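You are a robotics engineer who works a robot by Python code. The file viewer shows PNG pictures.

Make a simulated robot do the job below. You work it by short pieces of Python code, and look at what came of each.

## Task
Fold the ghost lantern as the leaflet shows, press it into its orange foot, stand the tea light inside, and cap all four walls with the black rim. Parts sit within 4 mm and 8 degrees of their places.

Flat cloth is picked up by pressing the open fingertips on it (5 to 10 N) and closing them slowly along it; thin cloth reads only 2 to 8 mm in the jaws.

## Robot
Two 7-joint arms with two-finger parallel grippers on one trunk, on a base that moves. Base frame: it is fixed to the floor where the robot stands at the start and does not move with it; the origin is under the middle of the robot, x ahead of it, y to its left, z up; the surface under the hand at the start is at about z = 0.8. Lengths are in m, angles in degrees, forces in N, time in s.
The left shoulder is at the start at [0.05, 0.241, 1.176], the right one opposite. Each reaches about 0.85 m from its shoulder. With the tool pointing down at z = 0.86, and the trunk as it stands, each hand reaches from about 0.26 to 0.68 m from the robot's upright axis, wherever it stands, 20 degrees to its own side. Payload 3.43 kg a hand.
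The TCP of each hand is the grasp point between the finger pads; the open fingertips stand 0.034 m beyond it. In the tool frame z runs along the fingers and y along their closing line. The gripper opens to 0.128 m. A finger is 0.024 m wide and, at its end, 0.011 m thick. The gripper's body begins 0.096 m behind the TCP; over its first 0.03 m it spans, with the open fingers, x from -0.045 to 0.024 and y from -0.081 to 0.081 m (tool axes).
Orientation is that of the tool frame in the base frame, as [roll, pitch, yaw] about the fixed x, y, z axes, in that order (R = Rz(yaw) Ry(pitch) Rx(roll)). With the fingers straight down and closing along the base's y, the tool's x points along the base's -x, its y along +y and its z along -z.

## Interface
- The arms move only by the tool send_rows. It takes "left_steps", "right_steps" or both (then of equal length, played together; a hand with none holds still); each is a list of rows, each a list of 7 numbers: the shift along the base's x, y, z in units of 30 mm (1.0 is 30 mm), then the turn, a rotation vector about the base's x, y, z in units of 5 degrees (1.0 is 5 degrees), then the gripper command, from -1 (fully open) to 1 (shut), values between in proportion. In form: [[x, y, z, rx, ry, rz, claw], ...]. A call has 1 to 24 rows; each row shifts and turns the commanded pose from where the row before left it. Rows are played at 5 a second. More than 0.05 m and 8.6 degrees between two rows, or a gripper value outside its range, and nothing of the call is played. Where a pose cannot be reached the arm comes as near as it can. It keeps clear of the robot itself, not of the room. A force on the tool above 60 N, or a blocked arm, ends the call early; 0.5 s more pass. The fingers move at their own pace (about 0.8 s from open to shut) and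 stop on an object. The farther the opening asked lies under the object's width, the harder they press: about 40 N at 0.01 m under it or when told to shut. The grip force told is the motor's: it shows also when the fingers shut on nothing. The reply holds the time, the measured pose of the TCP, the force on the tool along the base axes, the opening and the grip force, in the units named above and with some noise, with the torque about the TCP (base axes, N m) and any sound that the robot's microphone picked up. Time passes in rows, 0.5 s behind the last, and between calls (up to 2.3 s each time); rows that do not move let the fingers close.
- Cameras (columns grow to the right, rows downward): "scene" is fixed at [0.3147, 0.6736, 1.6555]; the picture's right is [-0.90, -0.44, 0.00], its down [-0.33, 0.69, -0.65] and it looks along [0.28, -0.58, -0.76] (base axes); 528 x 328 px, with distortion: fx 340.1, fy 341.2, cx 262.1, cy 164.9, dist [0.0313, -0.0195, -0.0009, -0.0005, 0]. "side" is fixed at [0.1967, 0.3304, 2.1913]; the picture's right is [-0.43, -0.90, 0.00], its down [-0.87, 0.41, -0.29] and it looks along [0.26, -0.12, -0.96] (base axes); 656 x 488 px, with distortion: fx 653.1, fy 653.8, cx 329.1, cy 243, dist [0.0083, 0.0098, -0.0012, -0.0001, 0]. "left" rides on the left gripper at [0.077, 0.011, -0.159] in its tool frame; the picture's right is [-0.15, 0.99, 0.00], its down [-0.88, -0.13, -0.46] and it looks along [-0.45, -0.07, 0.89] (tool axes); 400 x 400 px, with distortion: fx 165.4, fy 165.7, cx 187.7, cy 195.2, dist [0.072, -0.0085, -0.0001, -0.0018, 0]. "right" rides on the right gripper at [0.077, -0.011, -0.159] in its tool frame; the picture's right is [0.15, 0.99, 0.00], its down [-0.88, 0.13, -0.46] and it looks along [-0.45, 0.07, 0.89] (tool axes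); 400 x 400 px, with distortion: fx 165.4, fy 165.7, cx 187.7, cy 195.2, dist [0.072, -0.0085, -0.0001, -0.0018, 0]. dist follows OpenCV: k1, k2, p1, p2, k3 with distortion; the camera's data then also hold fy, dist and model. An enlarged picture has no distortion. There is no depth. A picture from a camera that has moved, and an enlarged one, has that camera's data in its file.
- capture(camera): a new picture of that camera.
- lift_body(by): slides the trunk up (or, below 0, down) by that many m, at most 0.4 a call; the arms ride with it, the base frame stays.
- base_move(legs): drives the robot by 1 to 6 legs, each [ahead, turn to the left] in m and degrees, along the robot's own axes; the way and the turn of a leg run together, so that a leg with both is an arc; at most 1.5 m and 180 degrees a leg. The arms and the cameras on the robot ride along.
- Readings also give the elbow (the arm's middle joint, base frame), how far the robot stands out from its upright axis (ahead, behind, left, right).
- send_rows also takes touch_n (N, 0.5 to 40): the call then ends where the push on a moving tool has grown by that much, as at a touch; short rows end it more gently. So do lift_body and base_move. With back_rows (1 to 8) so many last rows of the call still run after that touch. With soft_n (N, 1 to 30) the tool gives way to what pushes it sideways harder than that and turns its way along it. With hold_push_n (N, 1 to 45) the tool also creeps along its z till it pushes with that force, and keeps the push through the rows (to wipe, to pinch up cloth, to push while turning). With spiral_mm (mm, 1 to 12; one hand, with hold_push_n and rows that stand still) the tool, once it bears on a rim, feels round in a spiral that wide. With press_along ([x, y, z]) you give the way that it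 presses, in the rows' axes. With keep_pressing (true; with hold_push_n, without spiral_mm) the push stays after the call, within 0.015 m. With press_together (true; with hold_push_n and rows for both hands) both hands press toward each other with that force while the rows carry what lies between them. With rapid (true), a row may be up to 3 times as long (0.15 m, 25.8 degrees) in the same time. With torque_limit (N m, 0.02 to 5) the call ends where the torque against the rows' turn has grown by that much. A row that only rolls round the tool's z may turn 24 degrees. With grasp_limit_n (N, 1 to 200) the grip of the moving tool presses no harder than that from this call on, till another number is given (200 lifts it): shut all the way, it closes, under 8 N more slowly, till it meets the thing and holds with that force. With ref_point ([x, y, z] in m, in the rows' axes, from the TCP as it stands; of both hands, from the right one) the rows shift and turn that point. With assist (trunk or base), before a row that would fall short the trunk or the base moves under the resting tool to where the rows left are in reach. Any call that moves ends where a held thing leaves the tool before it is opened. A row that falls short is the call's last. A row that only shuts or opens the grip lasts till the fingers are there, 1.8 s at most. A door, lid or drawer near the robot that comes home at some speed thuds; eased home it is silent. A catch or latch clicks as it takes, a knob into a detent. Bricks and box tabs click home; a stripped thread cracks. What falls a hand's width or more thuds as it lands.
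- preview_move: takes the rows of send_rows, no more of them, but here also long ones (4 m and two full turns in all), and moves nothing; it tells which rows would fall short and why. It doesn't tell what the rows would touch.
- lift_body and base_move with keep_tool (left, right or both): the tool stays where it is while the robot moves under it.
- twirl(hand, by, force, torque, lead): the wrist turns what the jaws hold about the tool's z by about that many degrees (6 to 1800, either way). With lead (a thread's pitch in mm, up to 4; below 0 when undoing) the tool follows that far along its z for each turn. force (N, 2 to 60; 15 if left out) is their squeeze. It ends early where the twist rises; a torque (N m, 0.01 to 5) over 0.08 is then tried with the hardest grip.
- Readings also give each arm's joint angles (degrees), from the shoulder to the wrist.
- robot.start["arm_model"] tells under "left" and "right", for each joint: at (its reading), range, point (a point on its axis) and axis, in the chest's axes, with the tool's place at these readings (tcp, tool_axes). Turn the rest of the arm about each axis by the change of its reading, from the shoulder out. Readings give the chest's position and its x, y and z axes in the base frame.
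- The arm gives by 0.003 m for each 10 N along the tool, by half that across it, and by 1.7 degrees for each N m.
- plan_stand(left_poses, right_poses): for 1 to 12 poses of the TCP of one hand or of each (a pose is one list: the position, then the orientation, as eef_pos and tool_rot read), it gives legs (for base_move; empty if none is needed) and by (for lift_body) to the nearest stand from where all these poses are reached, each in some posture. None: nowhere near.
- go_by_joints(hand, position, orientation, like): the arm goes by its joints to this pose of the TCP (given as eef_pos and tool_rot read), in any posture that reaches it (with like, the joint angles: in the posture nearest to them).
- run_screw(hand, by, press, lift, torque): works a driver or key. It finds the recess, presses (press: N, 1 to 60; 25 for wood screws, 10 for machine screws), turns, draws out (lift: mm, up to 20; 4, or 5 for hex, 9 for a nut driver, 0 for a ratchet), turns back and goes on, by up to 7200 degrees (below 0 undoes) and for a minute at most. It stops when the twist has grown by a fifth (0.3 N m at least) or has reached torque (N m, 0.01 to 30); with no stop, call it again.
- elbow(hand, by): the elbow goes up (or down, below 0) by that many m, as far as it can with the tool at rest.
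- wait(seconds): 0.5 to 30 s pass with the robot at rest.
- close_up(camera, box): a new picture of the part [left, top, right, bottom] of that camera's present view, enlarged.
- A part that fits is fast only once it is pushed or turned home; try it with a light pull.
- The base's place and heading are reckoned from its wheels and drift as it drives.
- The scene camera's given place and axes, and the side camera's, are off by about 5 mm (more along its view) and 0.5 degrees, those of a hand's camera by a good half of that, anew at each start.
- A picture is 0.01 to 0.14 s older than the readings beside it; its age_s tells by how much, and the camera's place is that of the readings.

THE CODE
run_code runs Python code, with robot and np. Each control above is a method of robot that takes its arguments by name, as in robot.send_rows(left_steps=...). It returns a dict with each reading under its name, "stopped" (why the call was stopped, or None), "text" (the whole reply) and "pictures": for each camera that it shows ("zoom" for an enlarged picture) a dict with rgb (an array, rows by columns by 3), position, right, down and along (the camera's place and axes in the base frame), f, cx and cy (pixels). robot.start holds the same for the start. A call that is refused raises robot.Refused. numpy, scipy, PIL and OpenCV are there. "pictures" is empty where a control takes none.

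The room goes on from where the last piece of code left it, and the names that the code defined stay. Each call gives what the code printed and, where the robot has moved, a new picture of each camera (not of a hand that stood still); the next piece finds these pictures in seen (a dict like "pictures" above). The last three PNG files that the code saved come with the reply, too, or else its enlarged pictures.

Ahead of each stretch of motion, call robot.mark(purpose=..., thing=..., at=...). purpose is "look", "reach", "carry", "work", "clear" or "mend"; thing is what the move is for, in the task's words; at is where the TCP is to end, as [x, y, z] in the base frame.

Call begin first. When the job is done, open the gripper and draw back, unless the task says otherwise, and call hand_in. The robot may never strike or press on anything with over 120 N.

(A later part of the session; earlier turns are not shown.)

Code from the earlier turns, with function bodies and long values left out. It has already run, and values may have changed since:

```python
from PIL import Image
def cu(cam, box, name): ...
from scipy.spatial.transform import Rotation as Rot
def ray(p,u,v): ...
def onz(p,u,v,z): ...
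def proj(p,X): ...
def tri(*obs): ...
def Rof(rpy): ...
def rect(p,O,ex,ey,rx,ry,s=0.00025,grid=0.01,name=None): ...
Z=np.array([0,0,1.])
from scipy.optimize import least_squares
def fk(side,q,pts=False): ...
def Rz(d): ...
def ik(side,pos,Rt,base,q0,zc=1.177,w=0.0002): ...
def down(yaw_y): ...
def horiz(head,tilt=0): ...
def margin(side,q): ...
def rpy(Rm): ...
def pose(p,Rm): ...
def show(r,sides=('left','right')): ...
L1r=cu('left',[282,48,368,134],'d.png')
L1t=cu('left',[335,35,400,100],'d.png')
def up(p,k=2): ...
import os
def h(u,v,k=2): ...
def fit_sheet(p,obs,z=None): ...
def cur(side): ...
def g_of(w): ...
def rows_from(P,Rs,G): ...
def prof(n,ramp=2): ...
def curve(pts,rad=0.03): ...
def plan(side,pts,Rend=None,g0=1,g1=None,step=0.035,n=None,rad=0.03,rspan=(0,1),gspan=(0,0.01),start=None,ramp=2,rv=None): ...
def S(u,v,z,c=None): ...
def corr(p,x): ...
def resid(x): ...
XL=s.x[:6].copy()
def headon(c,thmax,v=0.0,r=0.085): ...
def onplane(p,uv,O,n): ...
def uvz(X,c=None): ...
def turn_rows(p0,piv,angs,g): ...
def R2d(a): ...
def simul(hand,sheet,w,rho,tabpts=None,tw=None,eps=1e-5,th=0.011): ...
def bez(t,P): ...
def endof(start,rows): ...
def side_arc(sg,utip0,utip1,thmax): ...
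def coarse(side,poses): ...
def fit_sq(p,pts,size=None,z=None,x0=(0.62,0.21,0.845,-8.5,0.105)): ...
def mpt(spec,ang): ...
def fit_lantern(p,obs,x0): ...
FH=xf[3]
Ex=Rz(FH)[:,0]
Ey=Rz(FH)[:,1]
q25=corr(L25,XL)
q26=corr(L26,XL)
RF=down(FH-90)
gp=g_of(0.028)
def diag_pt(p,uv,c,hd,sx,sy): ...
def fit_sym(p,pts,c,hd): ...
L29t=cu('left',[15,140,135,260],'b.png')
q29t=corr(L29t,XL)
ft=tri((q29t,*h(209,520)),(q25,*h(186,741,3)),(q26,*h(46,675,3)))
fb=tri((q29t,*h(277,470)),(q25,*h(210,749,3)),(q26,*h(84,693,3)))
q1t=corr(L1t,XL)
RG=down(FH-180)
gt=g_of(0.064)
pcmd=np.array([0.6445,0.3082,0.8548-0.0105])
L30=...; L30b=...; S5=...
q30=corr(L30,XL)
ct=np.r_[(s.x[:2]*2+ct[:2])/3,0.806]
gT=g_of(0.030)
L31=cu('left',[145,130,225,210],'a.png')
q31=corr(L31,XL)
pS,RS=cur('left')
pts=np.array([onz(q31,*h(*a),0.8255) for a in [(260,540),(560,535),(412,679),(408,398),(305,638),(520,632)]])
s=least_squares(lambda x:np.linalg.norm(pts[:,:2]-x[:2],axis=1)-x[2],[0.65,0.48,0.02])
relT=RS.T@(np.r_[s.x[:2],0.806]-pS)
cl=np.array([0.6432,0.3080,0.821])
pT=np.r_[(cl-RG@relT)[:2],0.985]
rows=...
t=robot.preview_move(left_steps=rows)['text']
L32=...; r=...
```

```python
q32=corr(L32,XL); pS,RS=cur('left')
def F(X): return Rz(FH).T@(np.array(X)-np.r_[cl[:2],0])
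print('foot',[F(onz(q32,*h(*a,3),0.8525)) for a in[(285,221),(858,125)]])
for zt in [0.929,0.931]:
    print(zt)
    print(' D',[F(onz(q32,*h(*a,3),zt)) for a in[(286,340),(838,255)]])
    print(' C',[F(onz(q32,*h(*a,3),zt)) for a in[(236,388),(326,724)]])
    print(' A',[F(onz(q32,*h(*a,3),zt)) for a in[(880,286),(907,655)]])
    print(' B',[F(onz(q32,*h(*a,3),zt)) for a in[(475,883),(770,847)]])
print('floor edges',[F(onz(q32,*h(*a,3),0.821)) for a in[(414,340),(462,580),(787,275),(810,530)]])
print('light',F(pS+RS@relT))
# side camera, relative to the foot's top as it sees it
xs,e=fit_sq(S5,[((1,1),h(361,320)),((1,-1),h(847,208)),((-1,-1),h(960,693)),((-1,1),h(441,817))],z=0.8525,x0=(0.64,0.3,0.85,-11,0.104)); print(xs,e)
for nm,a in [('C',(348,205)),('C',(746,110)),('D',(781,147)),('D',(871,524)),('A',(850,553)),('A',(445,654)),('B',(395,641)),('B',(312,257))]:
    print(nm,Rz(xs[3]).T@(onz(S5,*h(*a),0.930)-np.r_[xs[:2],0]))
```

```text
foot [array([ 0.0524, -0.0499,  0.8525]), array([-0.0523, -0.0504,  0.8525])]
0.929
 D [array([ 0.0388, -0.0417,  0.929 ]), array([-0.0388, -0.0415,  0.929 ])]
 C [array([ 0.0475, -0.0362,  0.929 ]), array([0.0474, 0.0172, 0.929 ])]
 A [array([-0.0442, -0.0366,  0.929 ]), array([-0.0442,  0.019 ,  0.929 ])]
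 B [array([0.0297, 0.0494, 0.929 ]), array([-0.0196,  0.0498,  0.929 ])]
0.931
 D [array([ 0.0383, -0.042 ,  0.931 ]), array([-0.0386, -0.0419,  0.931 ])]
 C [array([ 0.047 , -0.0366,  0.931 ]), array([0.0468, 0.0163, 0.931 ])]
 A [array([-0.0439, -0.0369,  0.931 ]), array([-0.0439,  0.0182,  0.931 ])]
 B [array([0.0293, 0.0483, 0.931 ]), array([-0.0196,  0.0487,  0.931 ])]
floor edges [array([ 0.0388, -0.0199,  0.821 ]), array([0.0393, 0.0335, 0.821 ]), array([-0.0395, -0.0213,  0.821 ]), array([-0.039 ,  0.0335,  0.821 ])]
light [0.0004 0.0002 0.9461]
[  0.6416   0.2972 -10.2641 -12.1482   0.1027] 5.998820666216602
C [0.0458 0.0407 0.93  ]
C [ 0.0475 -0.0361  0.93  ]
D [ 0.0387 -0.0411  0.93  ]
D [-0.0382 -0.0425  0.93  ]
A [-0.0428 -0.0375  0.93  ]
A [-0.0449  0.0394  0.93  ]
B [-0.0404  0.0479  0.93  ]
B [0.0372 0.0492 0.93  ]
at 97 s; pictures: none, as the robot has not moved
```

```python
cl=cl+0.0014*Ey
pT=np.r_[(cl-RG@relT)[:2],0.865]
rows=plan('left',[np.r_[pT[:2],0.95],pT],RG,g0=gT,step=0.02,rspan=(0,0.4))
r=robot.send_rows(left_steps=rows); show(r,['left']); pS,RS=cur('left'); d=F(pS+RS@relT); print(d)
dxy=(cl-(pS+RS@relT))[:2]; rv=np.degrees(Rot.from_matrix(RG@RS.T).as_rotvec())
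rows=[[float(dxy[0]/0.03),float(dxy[1]/0.03),-0.002/0.03,0,0,0,gT]]+[[0,0,-0.002/0.03,0,0,0,gT]]*4
r=robot.send_rows(left_steps=rows,touch_n=4); show(r,['left']); pS,RS=cur('left'); print(F(pS+RS@relT))
L33=cu('left',[90,110,270,250],'a.png'); Image.fromarray(up(L33,3)).save('a.png')
```

```text
t 99.2 stopped: None
left [0.6439, 0.3085, 0.8648] [180.0, -0.1, -100.8] F [0.9, -0.7, 0.1] T [0.01, 0.01, 0.04] open 0.0361 26.3 q [69.7, 96.9, -85.7, 97.2, -89.5, 73.9, -70.4]
   left joints allow a turn about the tool's z of: [100.0, -240.0]
   robot x, y, heading: [0.0775, -0.0214, -30.0]
   chest position: [0.0803, -0.0217, 1.1765]
[ 0.0013 -0.0013  0.8263]
t 101.0 stopped: stopped in row 5 (left hand): the force on the tool changed by as much as was asked; the commanded pose now lies on the row's line, as far along as the tool got
left [0.6424, 0.3121, 0.8594] [179.9, -0.1, -100.8] F [0.0, -0.3, -1.1] T [-0.01, -0.01, -0.05] open 0.0361 26.1 q [68.9, 97.0, -86.3, 97.0, -89.4, 72.5, -70.8]
   left joints allow a turn about the tool's z of: [100.0, -240.0]
   robot x, y, heading: [0.0775, -0.0214, -30.0]
   chest position: [0.0802, -0.0218, 1.1764]
   stopped in row 5 (left hand): the force on the tool changed by as much as was asked; the commanded pose now lies on the row's line, as far along as the tool got
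[-0.0009  0.0019  0.8209]
at 101 s; pictures: scene, left, side, a.png
```

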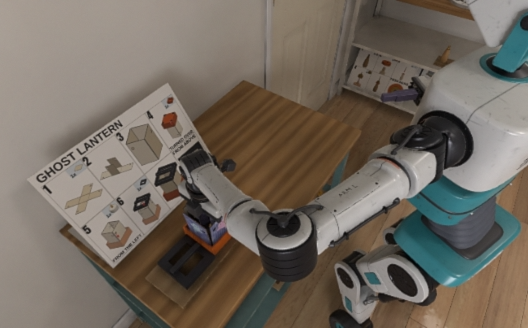

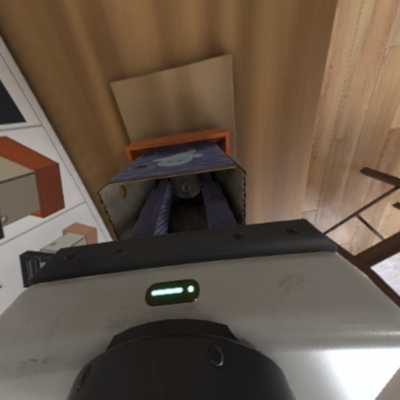

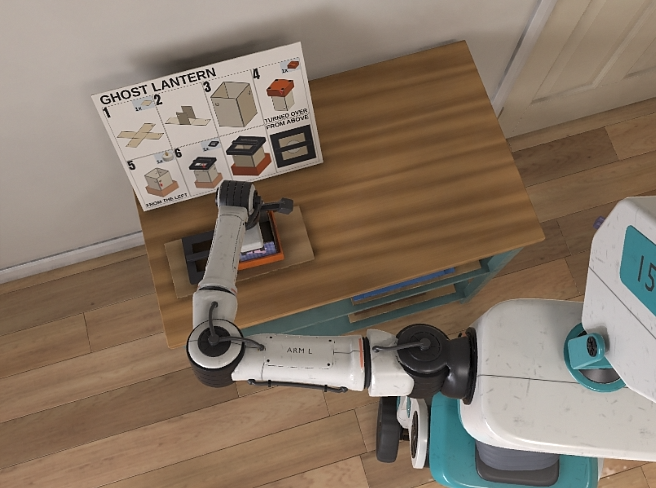

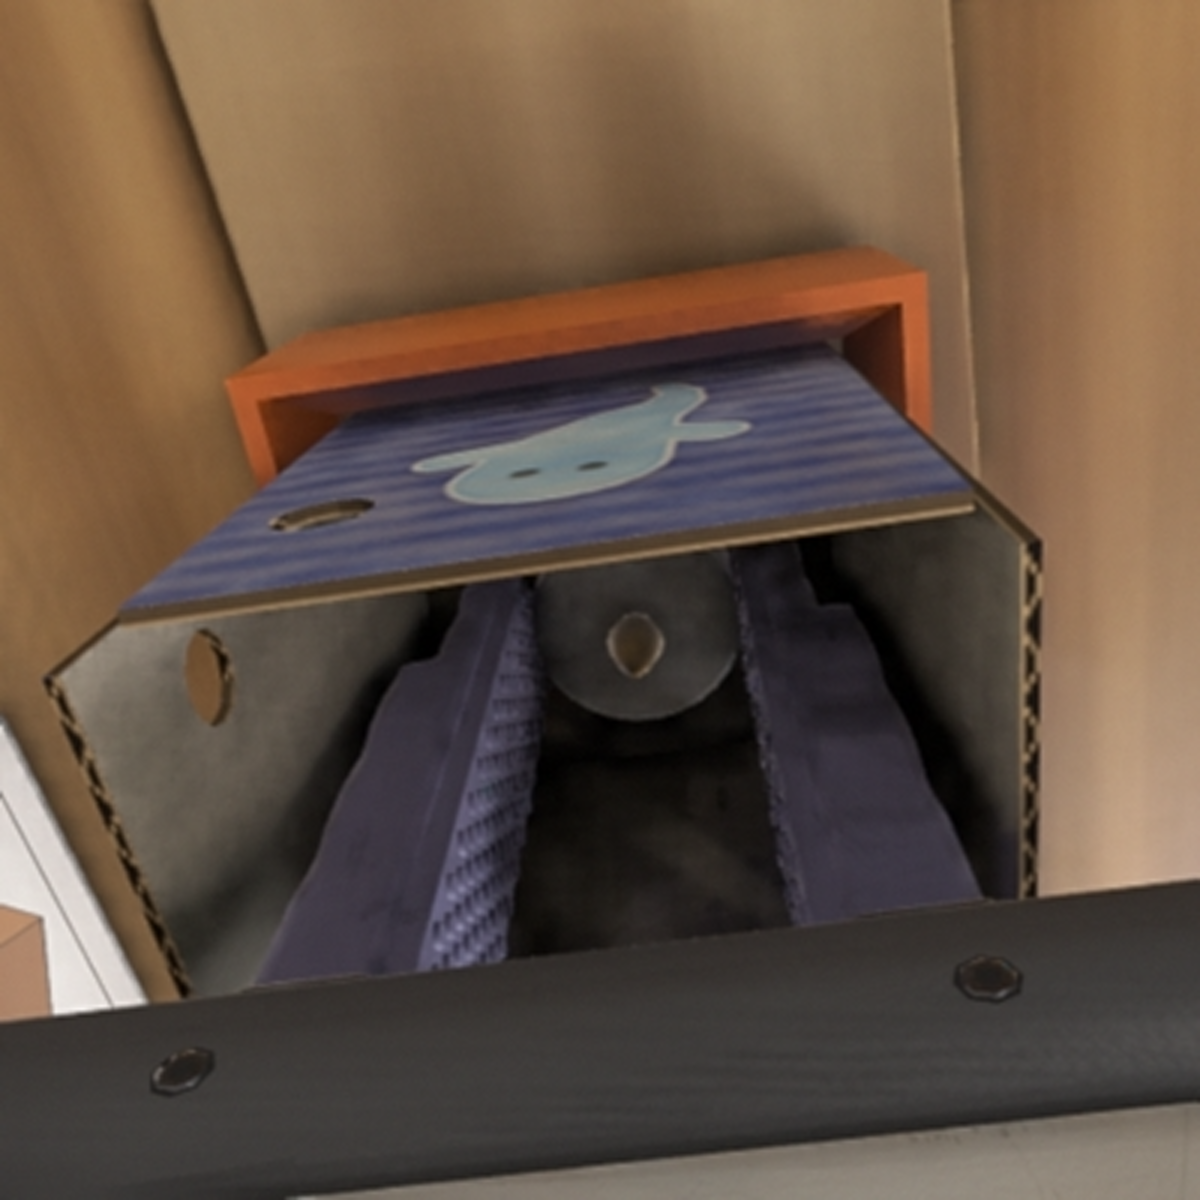

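```python
q33=corr(L33,XL)
ftp=[F(onz(q33,*h(*a,3),0.8525)) for a in[(224,381),(928,272)]]; print('foot',ftp)
print('foot bottom',[F(onz(q33,*h(*a,3),0.809)) for a in[(311,330),(866,246)]])
print(' D',[F(onz(q33,*h(*a,3),0.93)) for a in[(119,617),(974,498)]],' C',F(onz(q33,*h(51,681,3),0.93)),' A',F(onz(q33,*h(1033,543,3),0.93)))
print('flame',F(onz(q33,*h(636,677,3),0.8595)),'light',F(pS+RS@relT))
```

```text
foot [array([ 0.0517, -0.0523,  0.8525]), array([-0.053 , -0.0528,  0.8525])]
foot bottom [array([ 0.05  , -0.0527,  0.809 ]), array([-0.0517, -0.0526,  0.809 ])]
 D [array([ 0.0372, -0.0445,  0.93  ]), array([-0.0395, -0.0446,  0.93  ])]  C [ 0.0458 -0.0392  0.93  ]  A [-0.0446 -0.0398  0.93  ]
flame [-0.0026  0.0017  0.8595] light [-0.0009  0.0019  0.8209]
at 101 s; pictures: none, as the robot has not moved
```

```python
d=0.0008*Ex-0.002*Ey
r=robot.send_rows(left_steps=[[float(d[0]/0.03),float(d[1]/0.03),0,0,0,0,gT]]); pS,RS=(np.array(r['left_eef_pos']),Rof(r['left_tool_rot'])); print(F(pS+RS@relT),r['left_contact_force'])
gO=g_of(0.044)
robot.mark(purpose='clear',thing='tea light',at=[float(pS[0]),float(pS[1]),0.99])
r=robot.send_rows(left_steps=[[0,0,0,0,0,0,gO]]); show(r,['left'])
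L34=cu('left',[150,155,225,230],'a.png'); Image.fromarray(up(L34,2)).save('a.png')
q30b=corr(L30b,XL); q1r=corr(L1r,XL)
print(tri((q30b,*h(420,969,3)),(q29t,*h(213,173))),tri((q30b,*h(865,905,3)),(q29t,*h(452,626)),(q26,*h(138,819,3))))
print('handle',tri((q30b,*h(603,935,3)),(q29t,*h(318,418))),tri((q30b,*h(660,927,3)),(q29t,*h(345,472))))
oc=[((1,-1),h(269,439,3)),((-1,-1),h(823,336,3)),((-1,1),h(865,905,3)),((1,1),h(420,969,3))]
ic=[((1,-1),h(397,535,3)),((-1,-1),h(731,478,3)),((-1,1),h(770,830,3)),((1,1),h(478,876,3))]
for z in [0.822,0.825,0.828]: print(z,fit_sq(q30b,oc,z=z,x0=(0.65,0.41,0.82,-11,0.1)),fit_sq(q30b,ic,z=z,x0=(0.65,0.41,0.82,-11,0.06)))
oc1=[((-1,-1),h(147,360)),((-1,1),h(612,88)),((1,1),h(670,539)),((1,-1),h(245,756))]
x1,e=fit_sq(q1r,oc1,z=0.825,x0=(0.65,0.35,0.82,-8,0.1)); print(x1,e)
print('bottom',fit_sq(q1r,[((-1,-1),h(106,366)),((1,-1),h(203,746)),((-1,1),h(556,106))],size=x1[4],x0=(0.65,0.35,0.8,-8,0.1)))
```

```text
[-0.     -0.0002  0.82  ] [0.4, -0.8, 0.4]
t 102.2 stopped: None
left [0.6429, 0.3097, 0.8585] [179.9, 0.0, -101.0] F [0.4, -0.2, 0.0] T [-0.02, -0.01, -0.01] open 0.0444 0.1 q [68.9, 96.8, -86.2, 97.2, -89.5, 72.6, -70.4]
   left joints allow a turn about the tool's z of: [100.0, -240.0]
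   robot x, y, heading: [0.0775, -0.0214, -30.0]
   chest position: [0.0803, -0.0218, 1.1765]
(array([0.7171, 0.4536, 0.8258]), [0.0009005458588886825, 0.0009005458588884829]) (array([0.6152, 0.4727, 0.826 ]), [0.0017572892221553095, 0.0012684746372063312, 0.0006090206587760275])
handle (array([0.6718, 0.4572, 0.8373]), [0.001397424464403913, 0.001397424464403791]) (array([0.6598, 0.4598, 0.8371]), [0.0011264413452333358, 0.0011264413452332551])
0.822 (array([  0.6582,   0.4131,  56.1143, -10.6677,   0.1052]), np.float64(0.3909806190401355)) (array([  0.6584,   0.4128, -32.3544, -10.8367,   0.0665]), np.float64(0.5085533345771296))
0.825 (array([  0.6579,   0.413 ,  11.8722, -10.6677,   0.1038]), np.float64(0.39098062623327223)) (array([  0.658 ,   0.4128, -71.0513, -10.8367,   0.0657]), np.float64(0.5085533296824565))
0.828 (array([  0.6576,   0.413 ,  11.8829, -10.6677,   0.1025]), np.float64(0.39098062069126627)) (array([  0.6577,   0.4127, -54.4689, -10.8367,   0.0648]), np.float64(0.5085532958381691))
[ 0.6353  0.3491 41.1907 -8.4058  0.1037] 0.7055699546948517
bottom (array([ 0.6348,  0.3484,  0.8087, -8.7346,  0.1   ]), np.float64(1.662959025333521))
at 102 s; pictures: scene, left, side, a.png
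```

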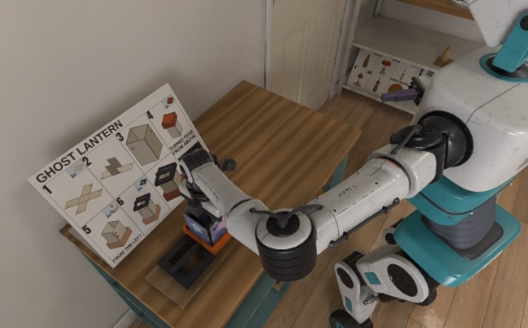

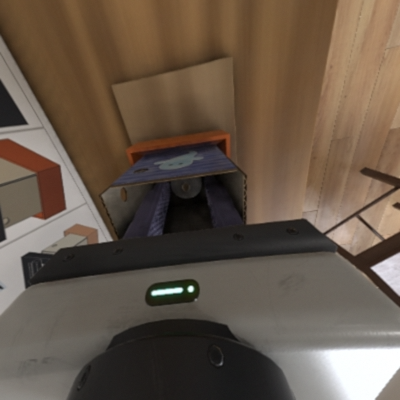

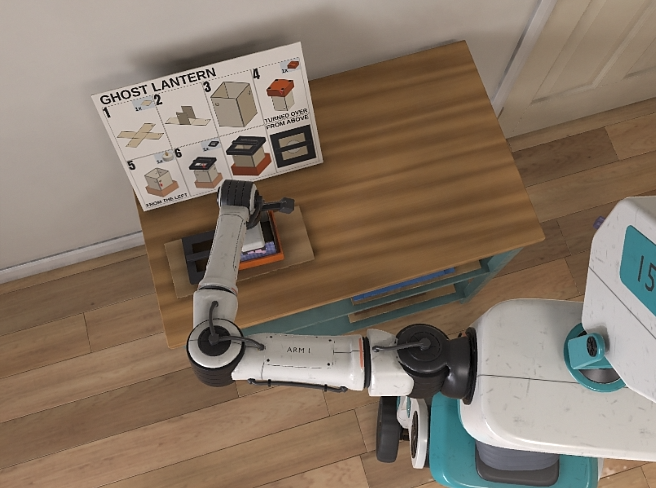

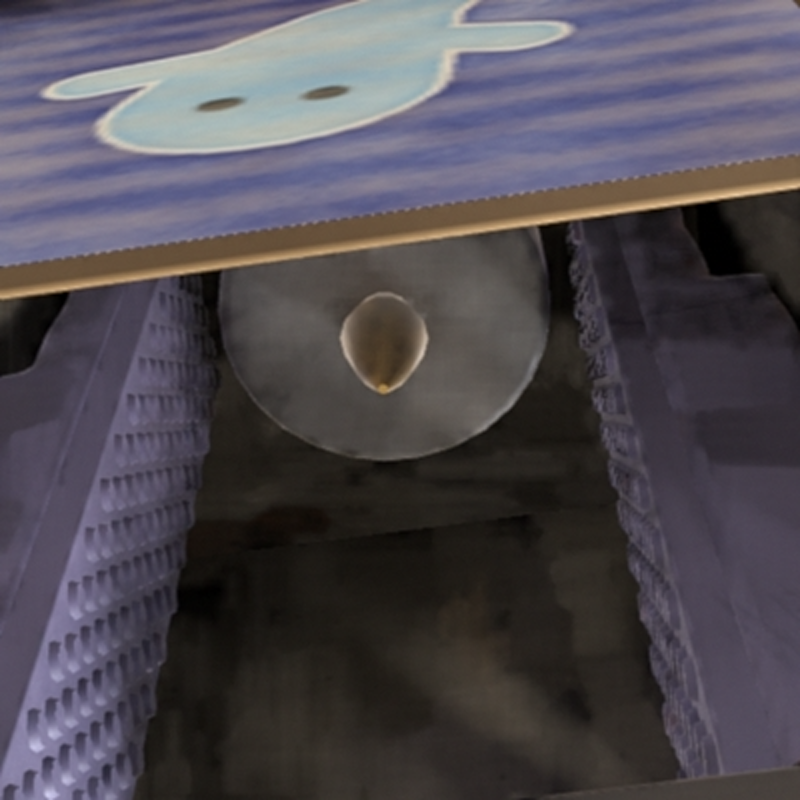

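```python
cr=np.array([0.6578,0.413,0.826]); RR=down(-10.75-180); gR=g_of(0.032)
pS,RS=cur('left')
rows=plan('left',[np.r_[pS[:2],1.0],np.r_[cr[:2],1.0],np.r_[cr[:2],0.90]],RR,g0=gO,g1=gR,gspan=(0.4,0.5),step=0.028,rad=[0.035,0.04])
t=robot.preview_move(left_steps=rows)['text']; print(len(rows),t)
if t.startswith('every'):
    robot.mark(purpose='reach',thing='black rim',at=[float(cr[0]),float(cr[1]),0.851])
    r=robot.send_rows(left_steps=rows); show(r,['left'])
    L35=cu('left',[120,105,250,235],'a.png'); Image.fromarray(up(L35,3)).save('a.png')
    L35b=cu('left',[80,0,240,160],'b.png'); Image.fromarray(up(L35b,3)).save('b.png')
    S6=cu('side',[200,190,310,280],'c.png'); Image.fromarray(up(S6,2)).save('c.png')
```

```text
14 every row is in reach
t 105.5 stopped: None
left [0.6562, 0.4126, 0.8997] [179.8, 0.0, -100.5] F [-0.2, 0.3, 0.0] T [0.0, 0.02, -0.02] open 0.0323 0.1 q [71.3, 101.4, -83.6, 82.4, -84.8, 78.9, -89.8]
   left joints allow a turn about the tool's z of: [80.0, -260.0]
   robot x, y, heading: [0.0775, -0.0213, -30.0]
   chest position: [0.0803, -0.0218, 1.1766]
at 105 s; pictures: scene, left, side, a.png, b.png, c.png
```

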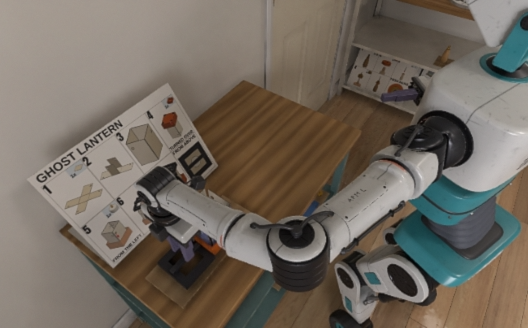

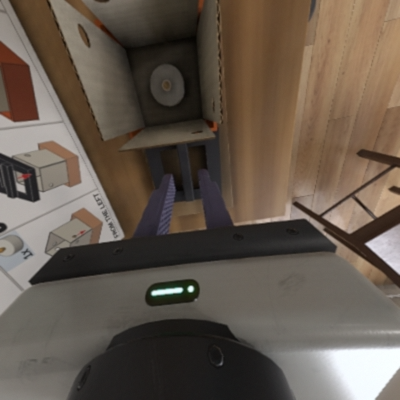

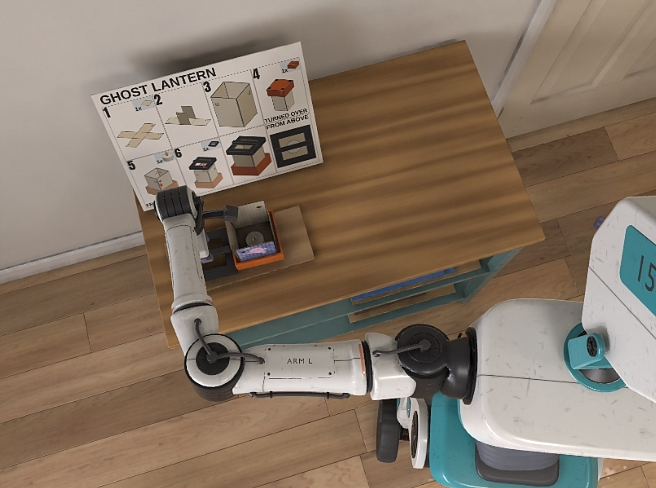

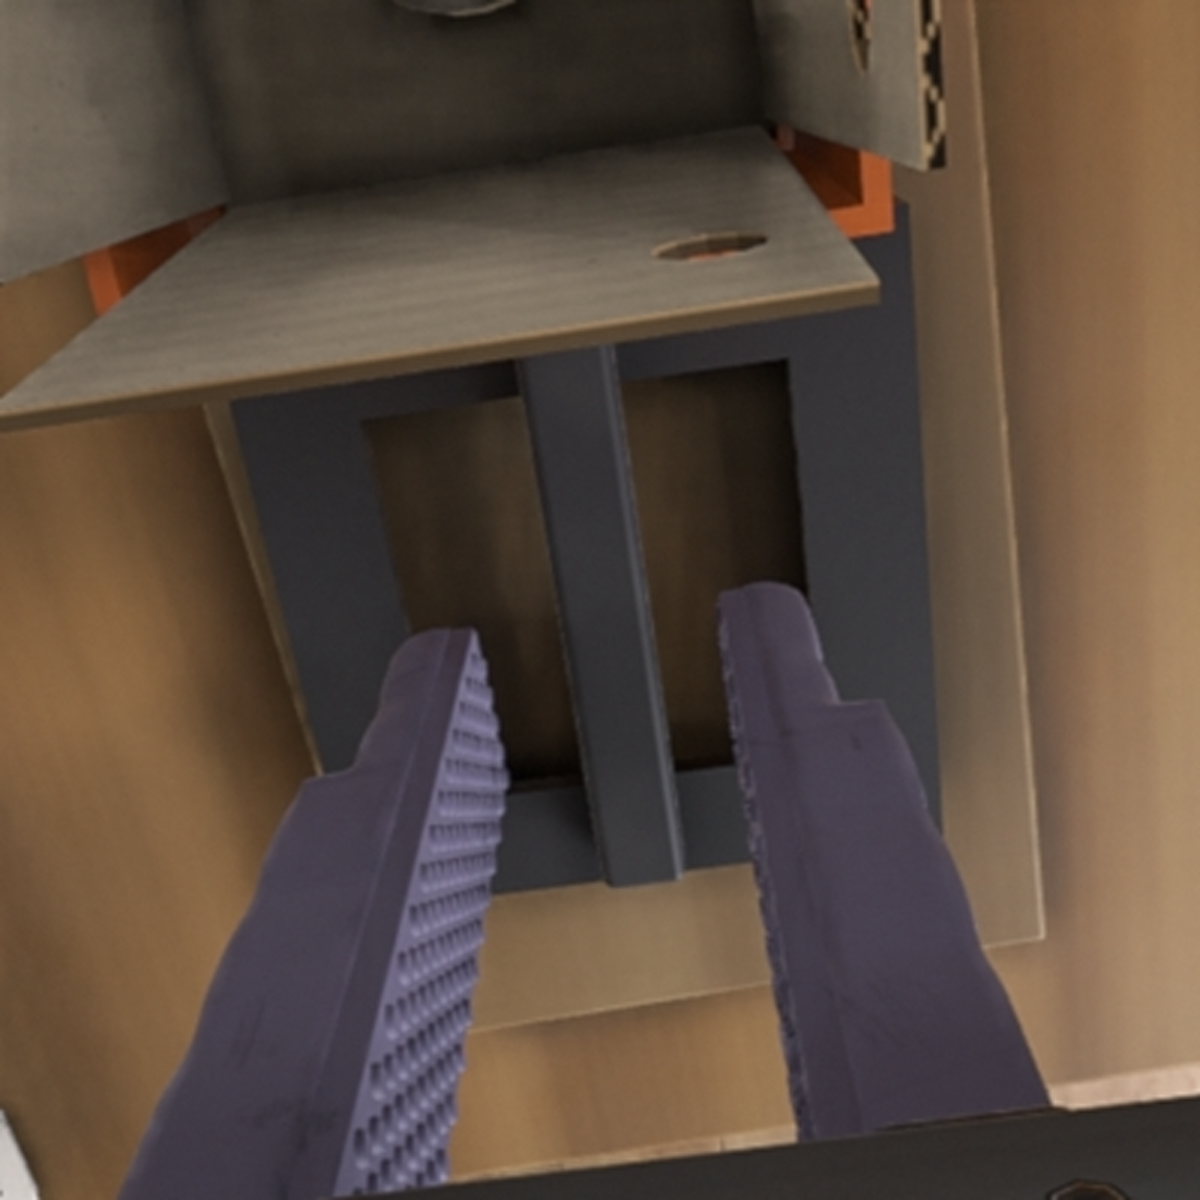

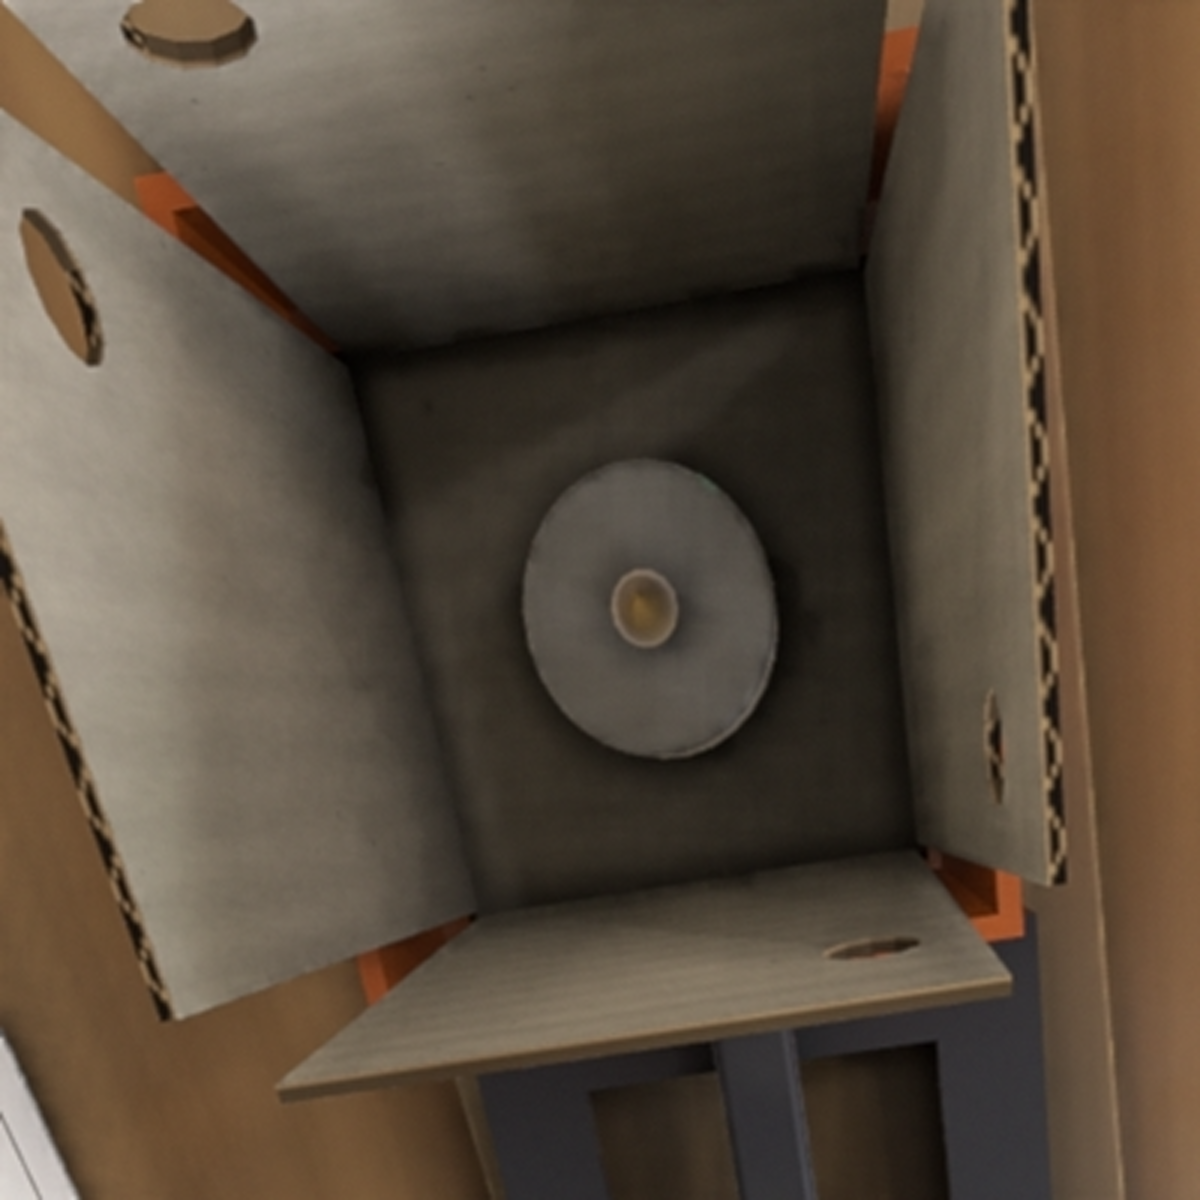

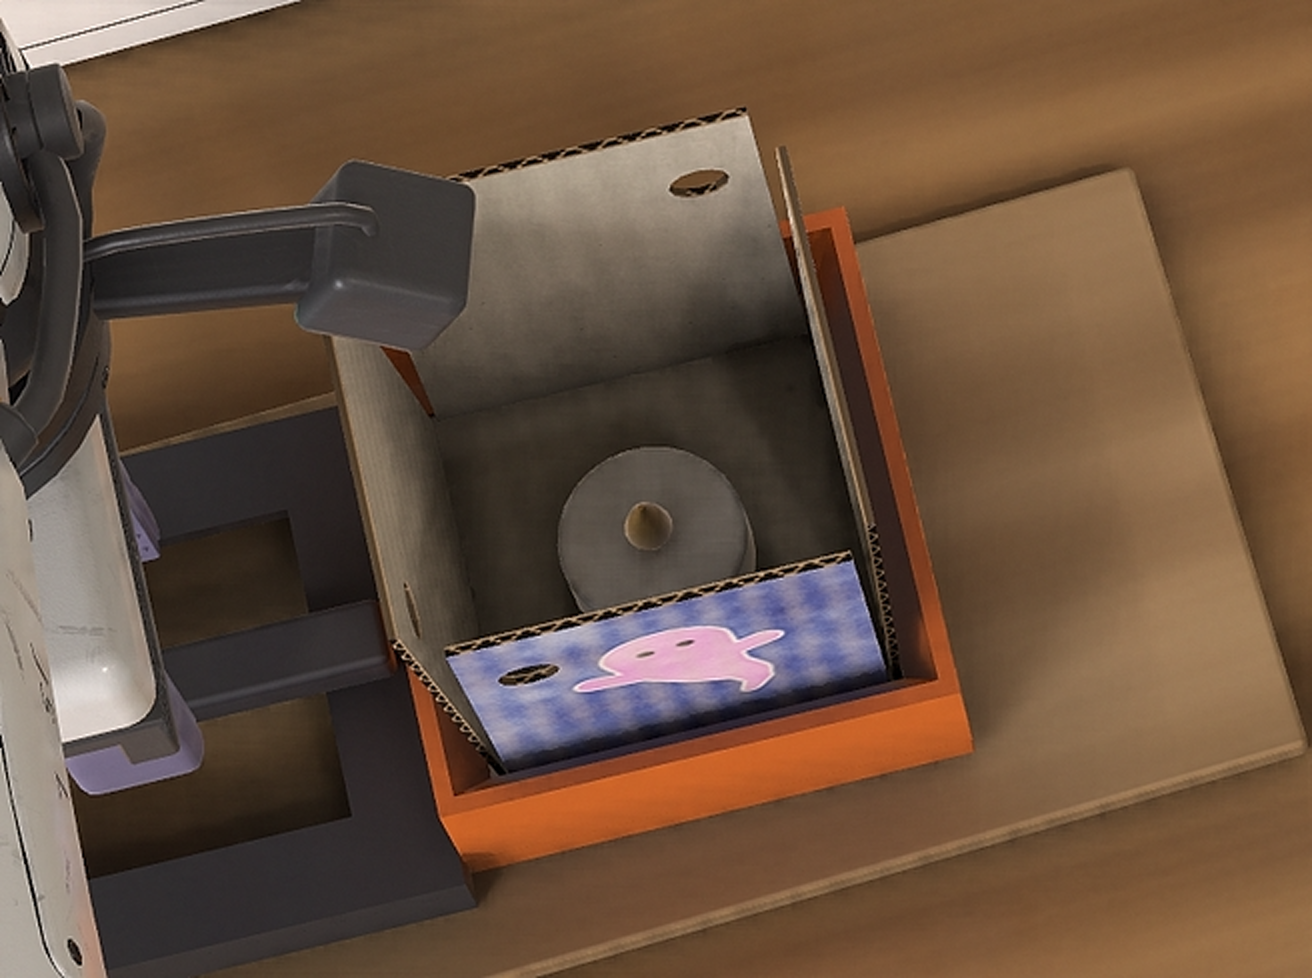

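```python
q35=corr(L35,XL); q35b=corr(L35b,XL)
xft,e=fit_sq(q35b,[((1,-1),h(133,179,3)),((-1,1),h(1024,936,3))],z=0.8525,x0=(0.64,0.3,0.85,-11,0.104)); print('foot',F([*xft[:2],0]),xft[3:],e)
fl=[((1,-1),h(350,360,3)),((-1,-1),h(864,266,3)),((-1,1),h(920,849,3)),((1,1),h(476,914,3))]
xb,e=fit_sq(q35b,fl,z=0.821,x0=(0.64,0.3,0.82,-11,0.08)); print('floor',F([*xb[:2],0]),xb[3:],e)
pts=np.array([onz(q35b,*h(*a,3),0.8405) for a in [(522,600),(778,620),(640,458),(665,758),(570,721),(735,507)]])
s=least_squares(lambda x:np.linalg.norm(pts[:,:2]-x[:2],axis=1)-x[2],[0.65,0.3,0.02]); print('light',F([*s.x[:2],0]),s.x[2])
for zt in [0.930,0.932]:
    print(zt,'B outer',[F(onz(q35b,*h(*a,3),zt)) for a in[(280,1102),(1013,996)]],'C outer',[F(onz(q35b,*h(*a,3),zt)) for a in[(161,1021),(0,578)]],'A outer',[F(onz(q35b,*h(*a,3),zt)) for a in[(1068,883),(1030,0)]])
print('thick',F(onz(q35b,*h(1012,977,3),0.931)),F(onz(q35b,*h(177,1019,3),0.931)))
xr,e=fit_sq(q35,[((1,-1),h(361,421,3)),((-1,-1),h(789,358,3))],z=0.826,x0=(0.65,0.41,0.82,-11,0.06)); print('rim',xr,e)
print([Rz(-10.75).T@(onz(q35,*h(*a,3),0.826)-cr) for a in [(361,421),(789,358),(520,792),(730,766),(500,895),(745,864),(232,402),(322,770),(912,230),(942,830)]])
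```

```text
foot [ 0.0004 -0.0003  0.    ] [-10.7249   0.1047] 2.2789834019931732e-08
floor [-0.0001 -0.0006  0.    ] [-10.9967   0.0787] 1.010023396752473
light [-0.0011  0.0006  0.    ] 0.01897536337024943
0.93 B outer [array([0.0385, 0.0476, 0.93  ]), array([-0.0388,  0.0476,  0.93  ])] C outer [array([0.0479, 0.0379, 0.93  ]), array([ 0.0482, -0.0005,  0.93  ])] A outer [array([-0.0448,  0.0377,  0.93  ]), array([-0.0446, -0.0248,  0.93  ])]
0.932 B outer [array([0.0377, 0.0472, 0.932 ]), array([-0.0385,  0.0472,  0.932 ])] C outer [array([0.0469, 0.0377, 0.932 ]), array([ 0.0472, -0.0001,  0.932 ])] A outer [array([-0.0444,  0.0375,  0.932 ]), array([-0.0442, -0.024 ,  0.932 ])]
thick [-0.0387  0.0456  0.931 ] [0.0457 0.0379 0.931 ]
rim [  0.6566   0.4127   0.82   -10.7566   0.0658] 5.122208790453442e-08
[array([ 0.0318, -0.0334,  0.    ]), array([-0.034 , -0.0334,  0.    ]), array([0.0186, 0.0323, 0.    ]), array([-0.0177,  0.0326,  0.    ]), array([0.0256, 0.0518, 0.    ]), array([-0.0182,  0.0519,  0.    ]), array([ 0.0506, -0.039 ,  0.    ]), array([0.0512, 0.0233, 0.    ]), array([-0.0534, -0.0488,  0.    ]), array([-0.0529,  0.0502,  0.    ])]
at 105 s; pictures: none, as the robot has not moved
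```

```python
cr=np.array([0.6568,0.4127,0.826])
rows=plan('left',[np.r_[cr[:2],0.851]],RR,g0=gR,step=0.014)
r=robot.send_rows(left_steps=rows); show(r,['left'])
r=robot.send_rows(left_steps=[[0,0,0,0,0,0,1]]); show(r,['left'])
L36=cu('left',[115,115,255,255],'a.png'); Image.fromarray(up(L36,3)).save('a.png')
```

```text
t 107.0 stopped: None
left [0.6584, 0.412, 0.851] [-179.9, -0.1, -100.6] F [-0.4, -0.7, 0.7] T [0.01, -0.01, 0.01] open 0.0323 0.0 q [67.6, 99.0, -89.1, 80.3, -82.6, 69.6, -90.5]
   left joints allow a turn about the tool's z of: [80.0, -260.0]
   robot x, y, heading: [0.0775, -0.0213, -30.0]
   chest position: [0.0803, -0.0217, 1.1766]
t 107.8 stopped: None
left [0.6584, 0.412, 0.8509] [-179.9, -0.1, -100.6] F [-0.2, -0.4, 0.2] T [-0.01, 0.01, -0.04] open 0.0126 40.4 q [67.6, 99.0, -89.0, 80.3, -82.6, 69.6, -90.5]
   left joints allow a turn about the tool's z of: [80.0, -260.0]
   robot x, y, heading: [0.0775, -0.0214, -30.0]
   chest position: [0.0803, -0.0218, 1.1765]
at 108 s; pictures: scene, left, side, a.png
```

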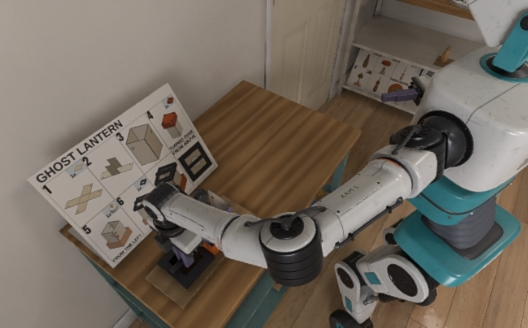

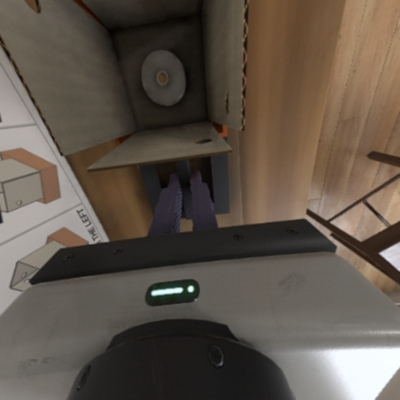

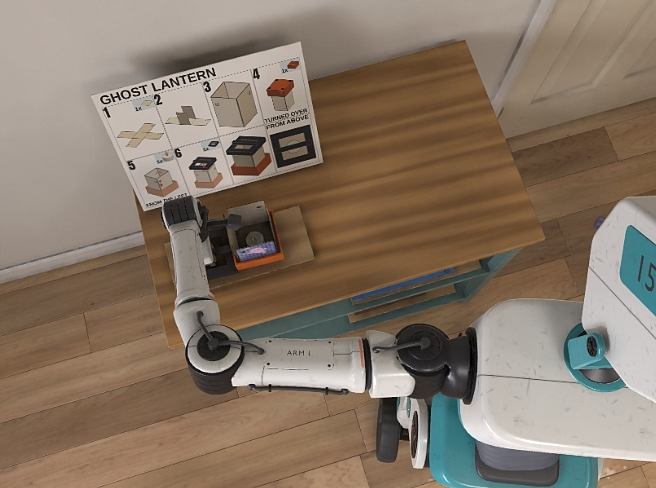

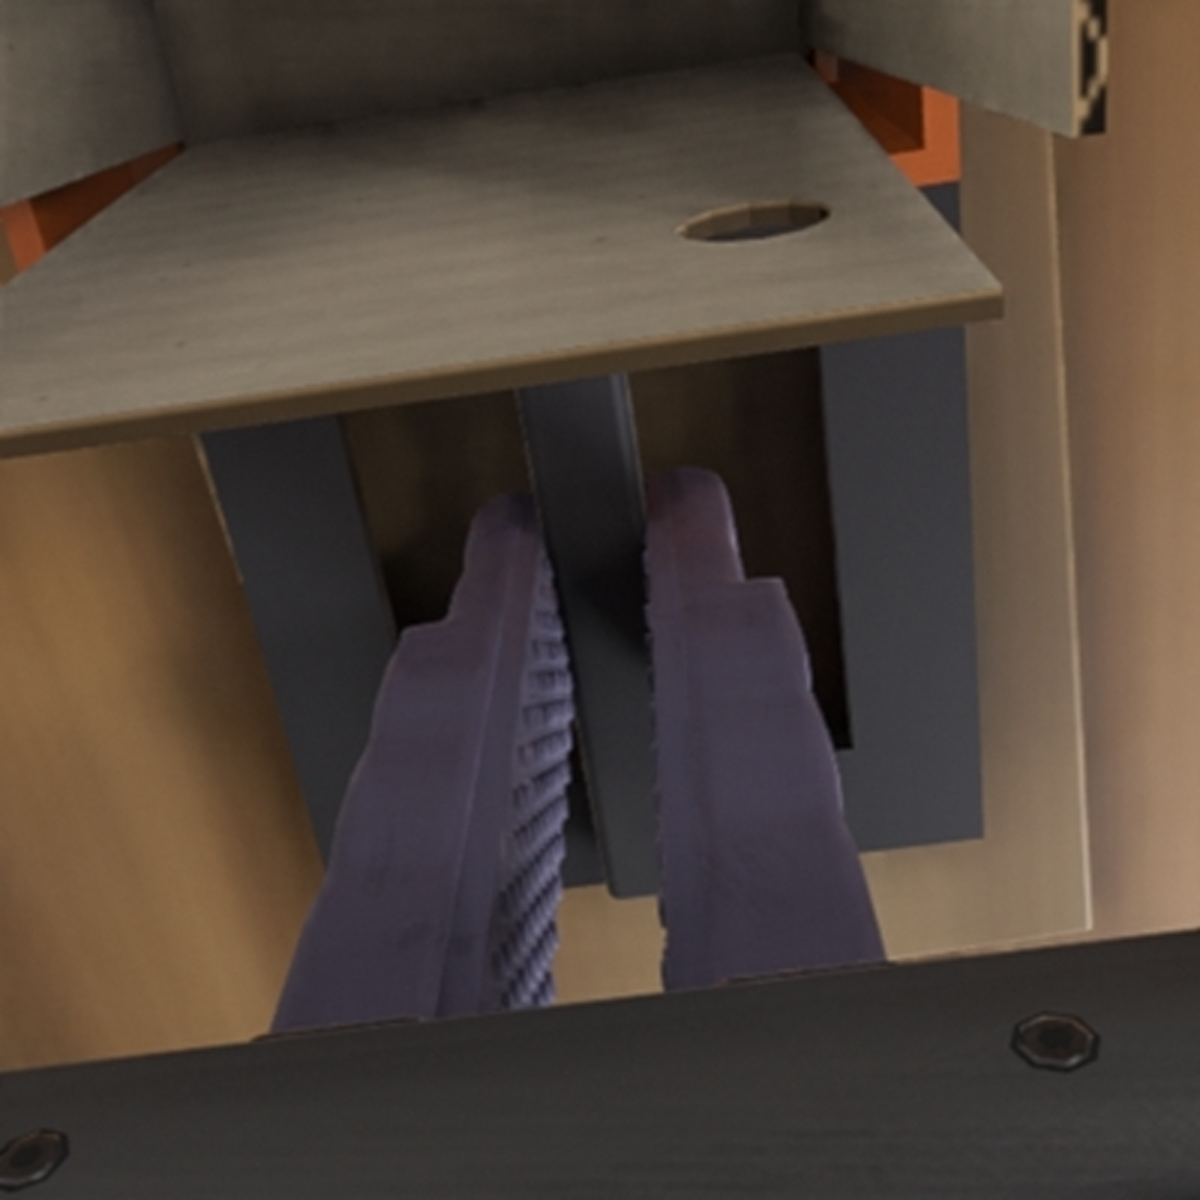

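```python
q36=corr(L36,XL); pS,RS=cur('left')
print([RS.T@(onz(q36,*h(*a,3),0.826)-pS) for a in [(984,838),(853,748),(200,436),(326,868),(342,420)]])
cw=np.r_[cl[:2],0.9305]+0.0016*Ex+0.0011*Ey
relM=np.array([-0.0005,0,0]); RG=down(-10.9-180)
pT=np.r_[(cw-RG@relM)[:2],0.987]
rows=plan('left',[pS+0.010*Ey+0.035*Z,np.r_[(pS+0.010*Ey)[:2],1.018],np.r_[pT[:2],1.018],pT],RG,g0=1,step=0.024,rad=[0.015,0.04,0.028])
t=robot.preview_move(left_steps=rows)['text']; print(len(rows),t)
if t.startswith('every'):
    robot.mark(purpose='carry',thing='black rim, onto the four walls',at=[float(pT[0]),float(pT[1]),0.96])
    r=robot.send_rows(left_steps=rows+[[0,0,0,0,0,0,1]]); show(r,['left'])
    L37=cu('left',[110,105,260,255],'a.png'); Image.fromarray(up(L37,3)).save('a.png')
    R14=cu('right',[75,85,142,152],'b.png'); Image.fromarray(up(R14)).save('b.png')
    C7=cu('scene',[170,185,245,255],'c.png'); Image.fromarray(up(C7,2)).save('c.png')
```

```text
[array([-0.0529,  0.0535,  0.0247]), array([-0.0336,  0.0343,  0.0248]), array([ 0.0284, -0.0506,  0.025 ]), array([-0.0434, -0.0504,  0.0249]), array([ 0.0278, -0.0309,  0.025 ])]
14 every row is in reach
t 110.9 stopped: None
left [0.6463, 0.311, 0.986] [-179.7, -0.1, -101.1] F [-0.3, -0.9, -0.1] T [-0.01, -0.01, -0.01] open 0.0126 40.6 q [73.2, 98.9, -67.5, 98.0, -86.6, 95.3, -71.2]
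   left joints allow a turn about the tool's z of: [100.0, -240.0]
   robot x, y, heading: [0.0775, -0.0213, -30.0]
   chest position: [0.0804, -0.0217, 1.1763]
at 111 s; pictures: scene, left, side, a.png, b.png, c.png
```

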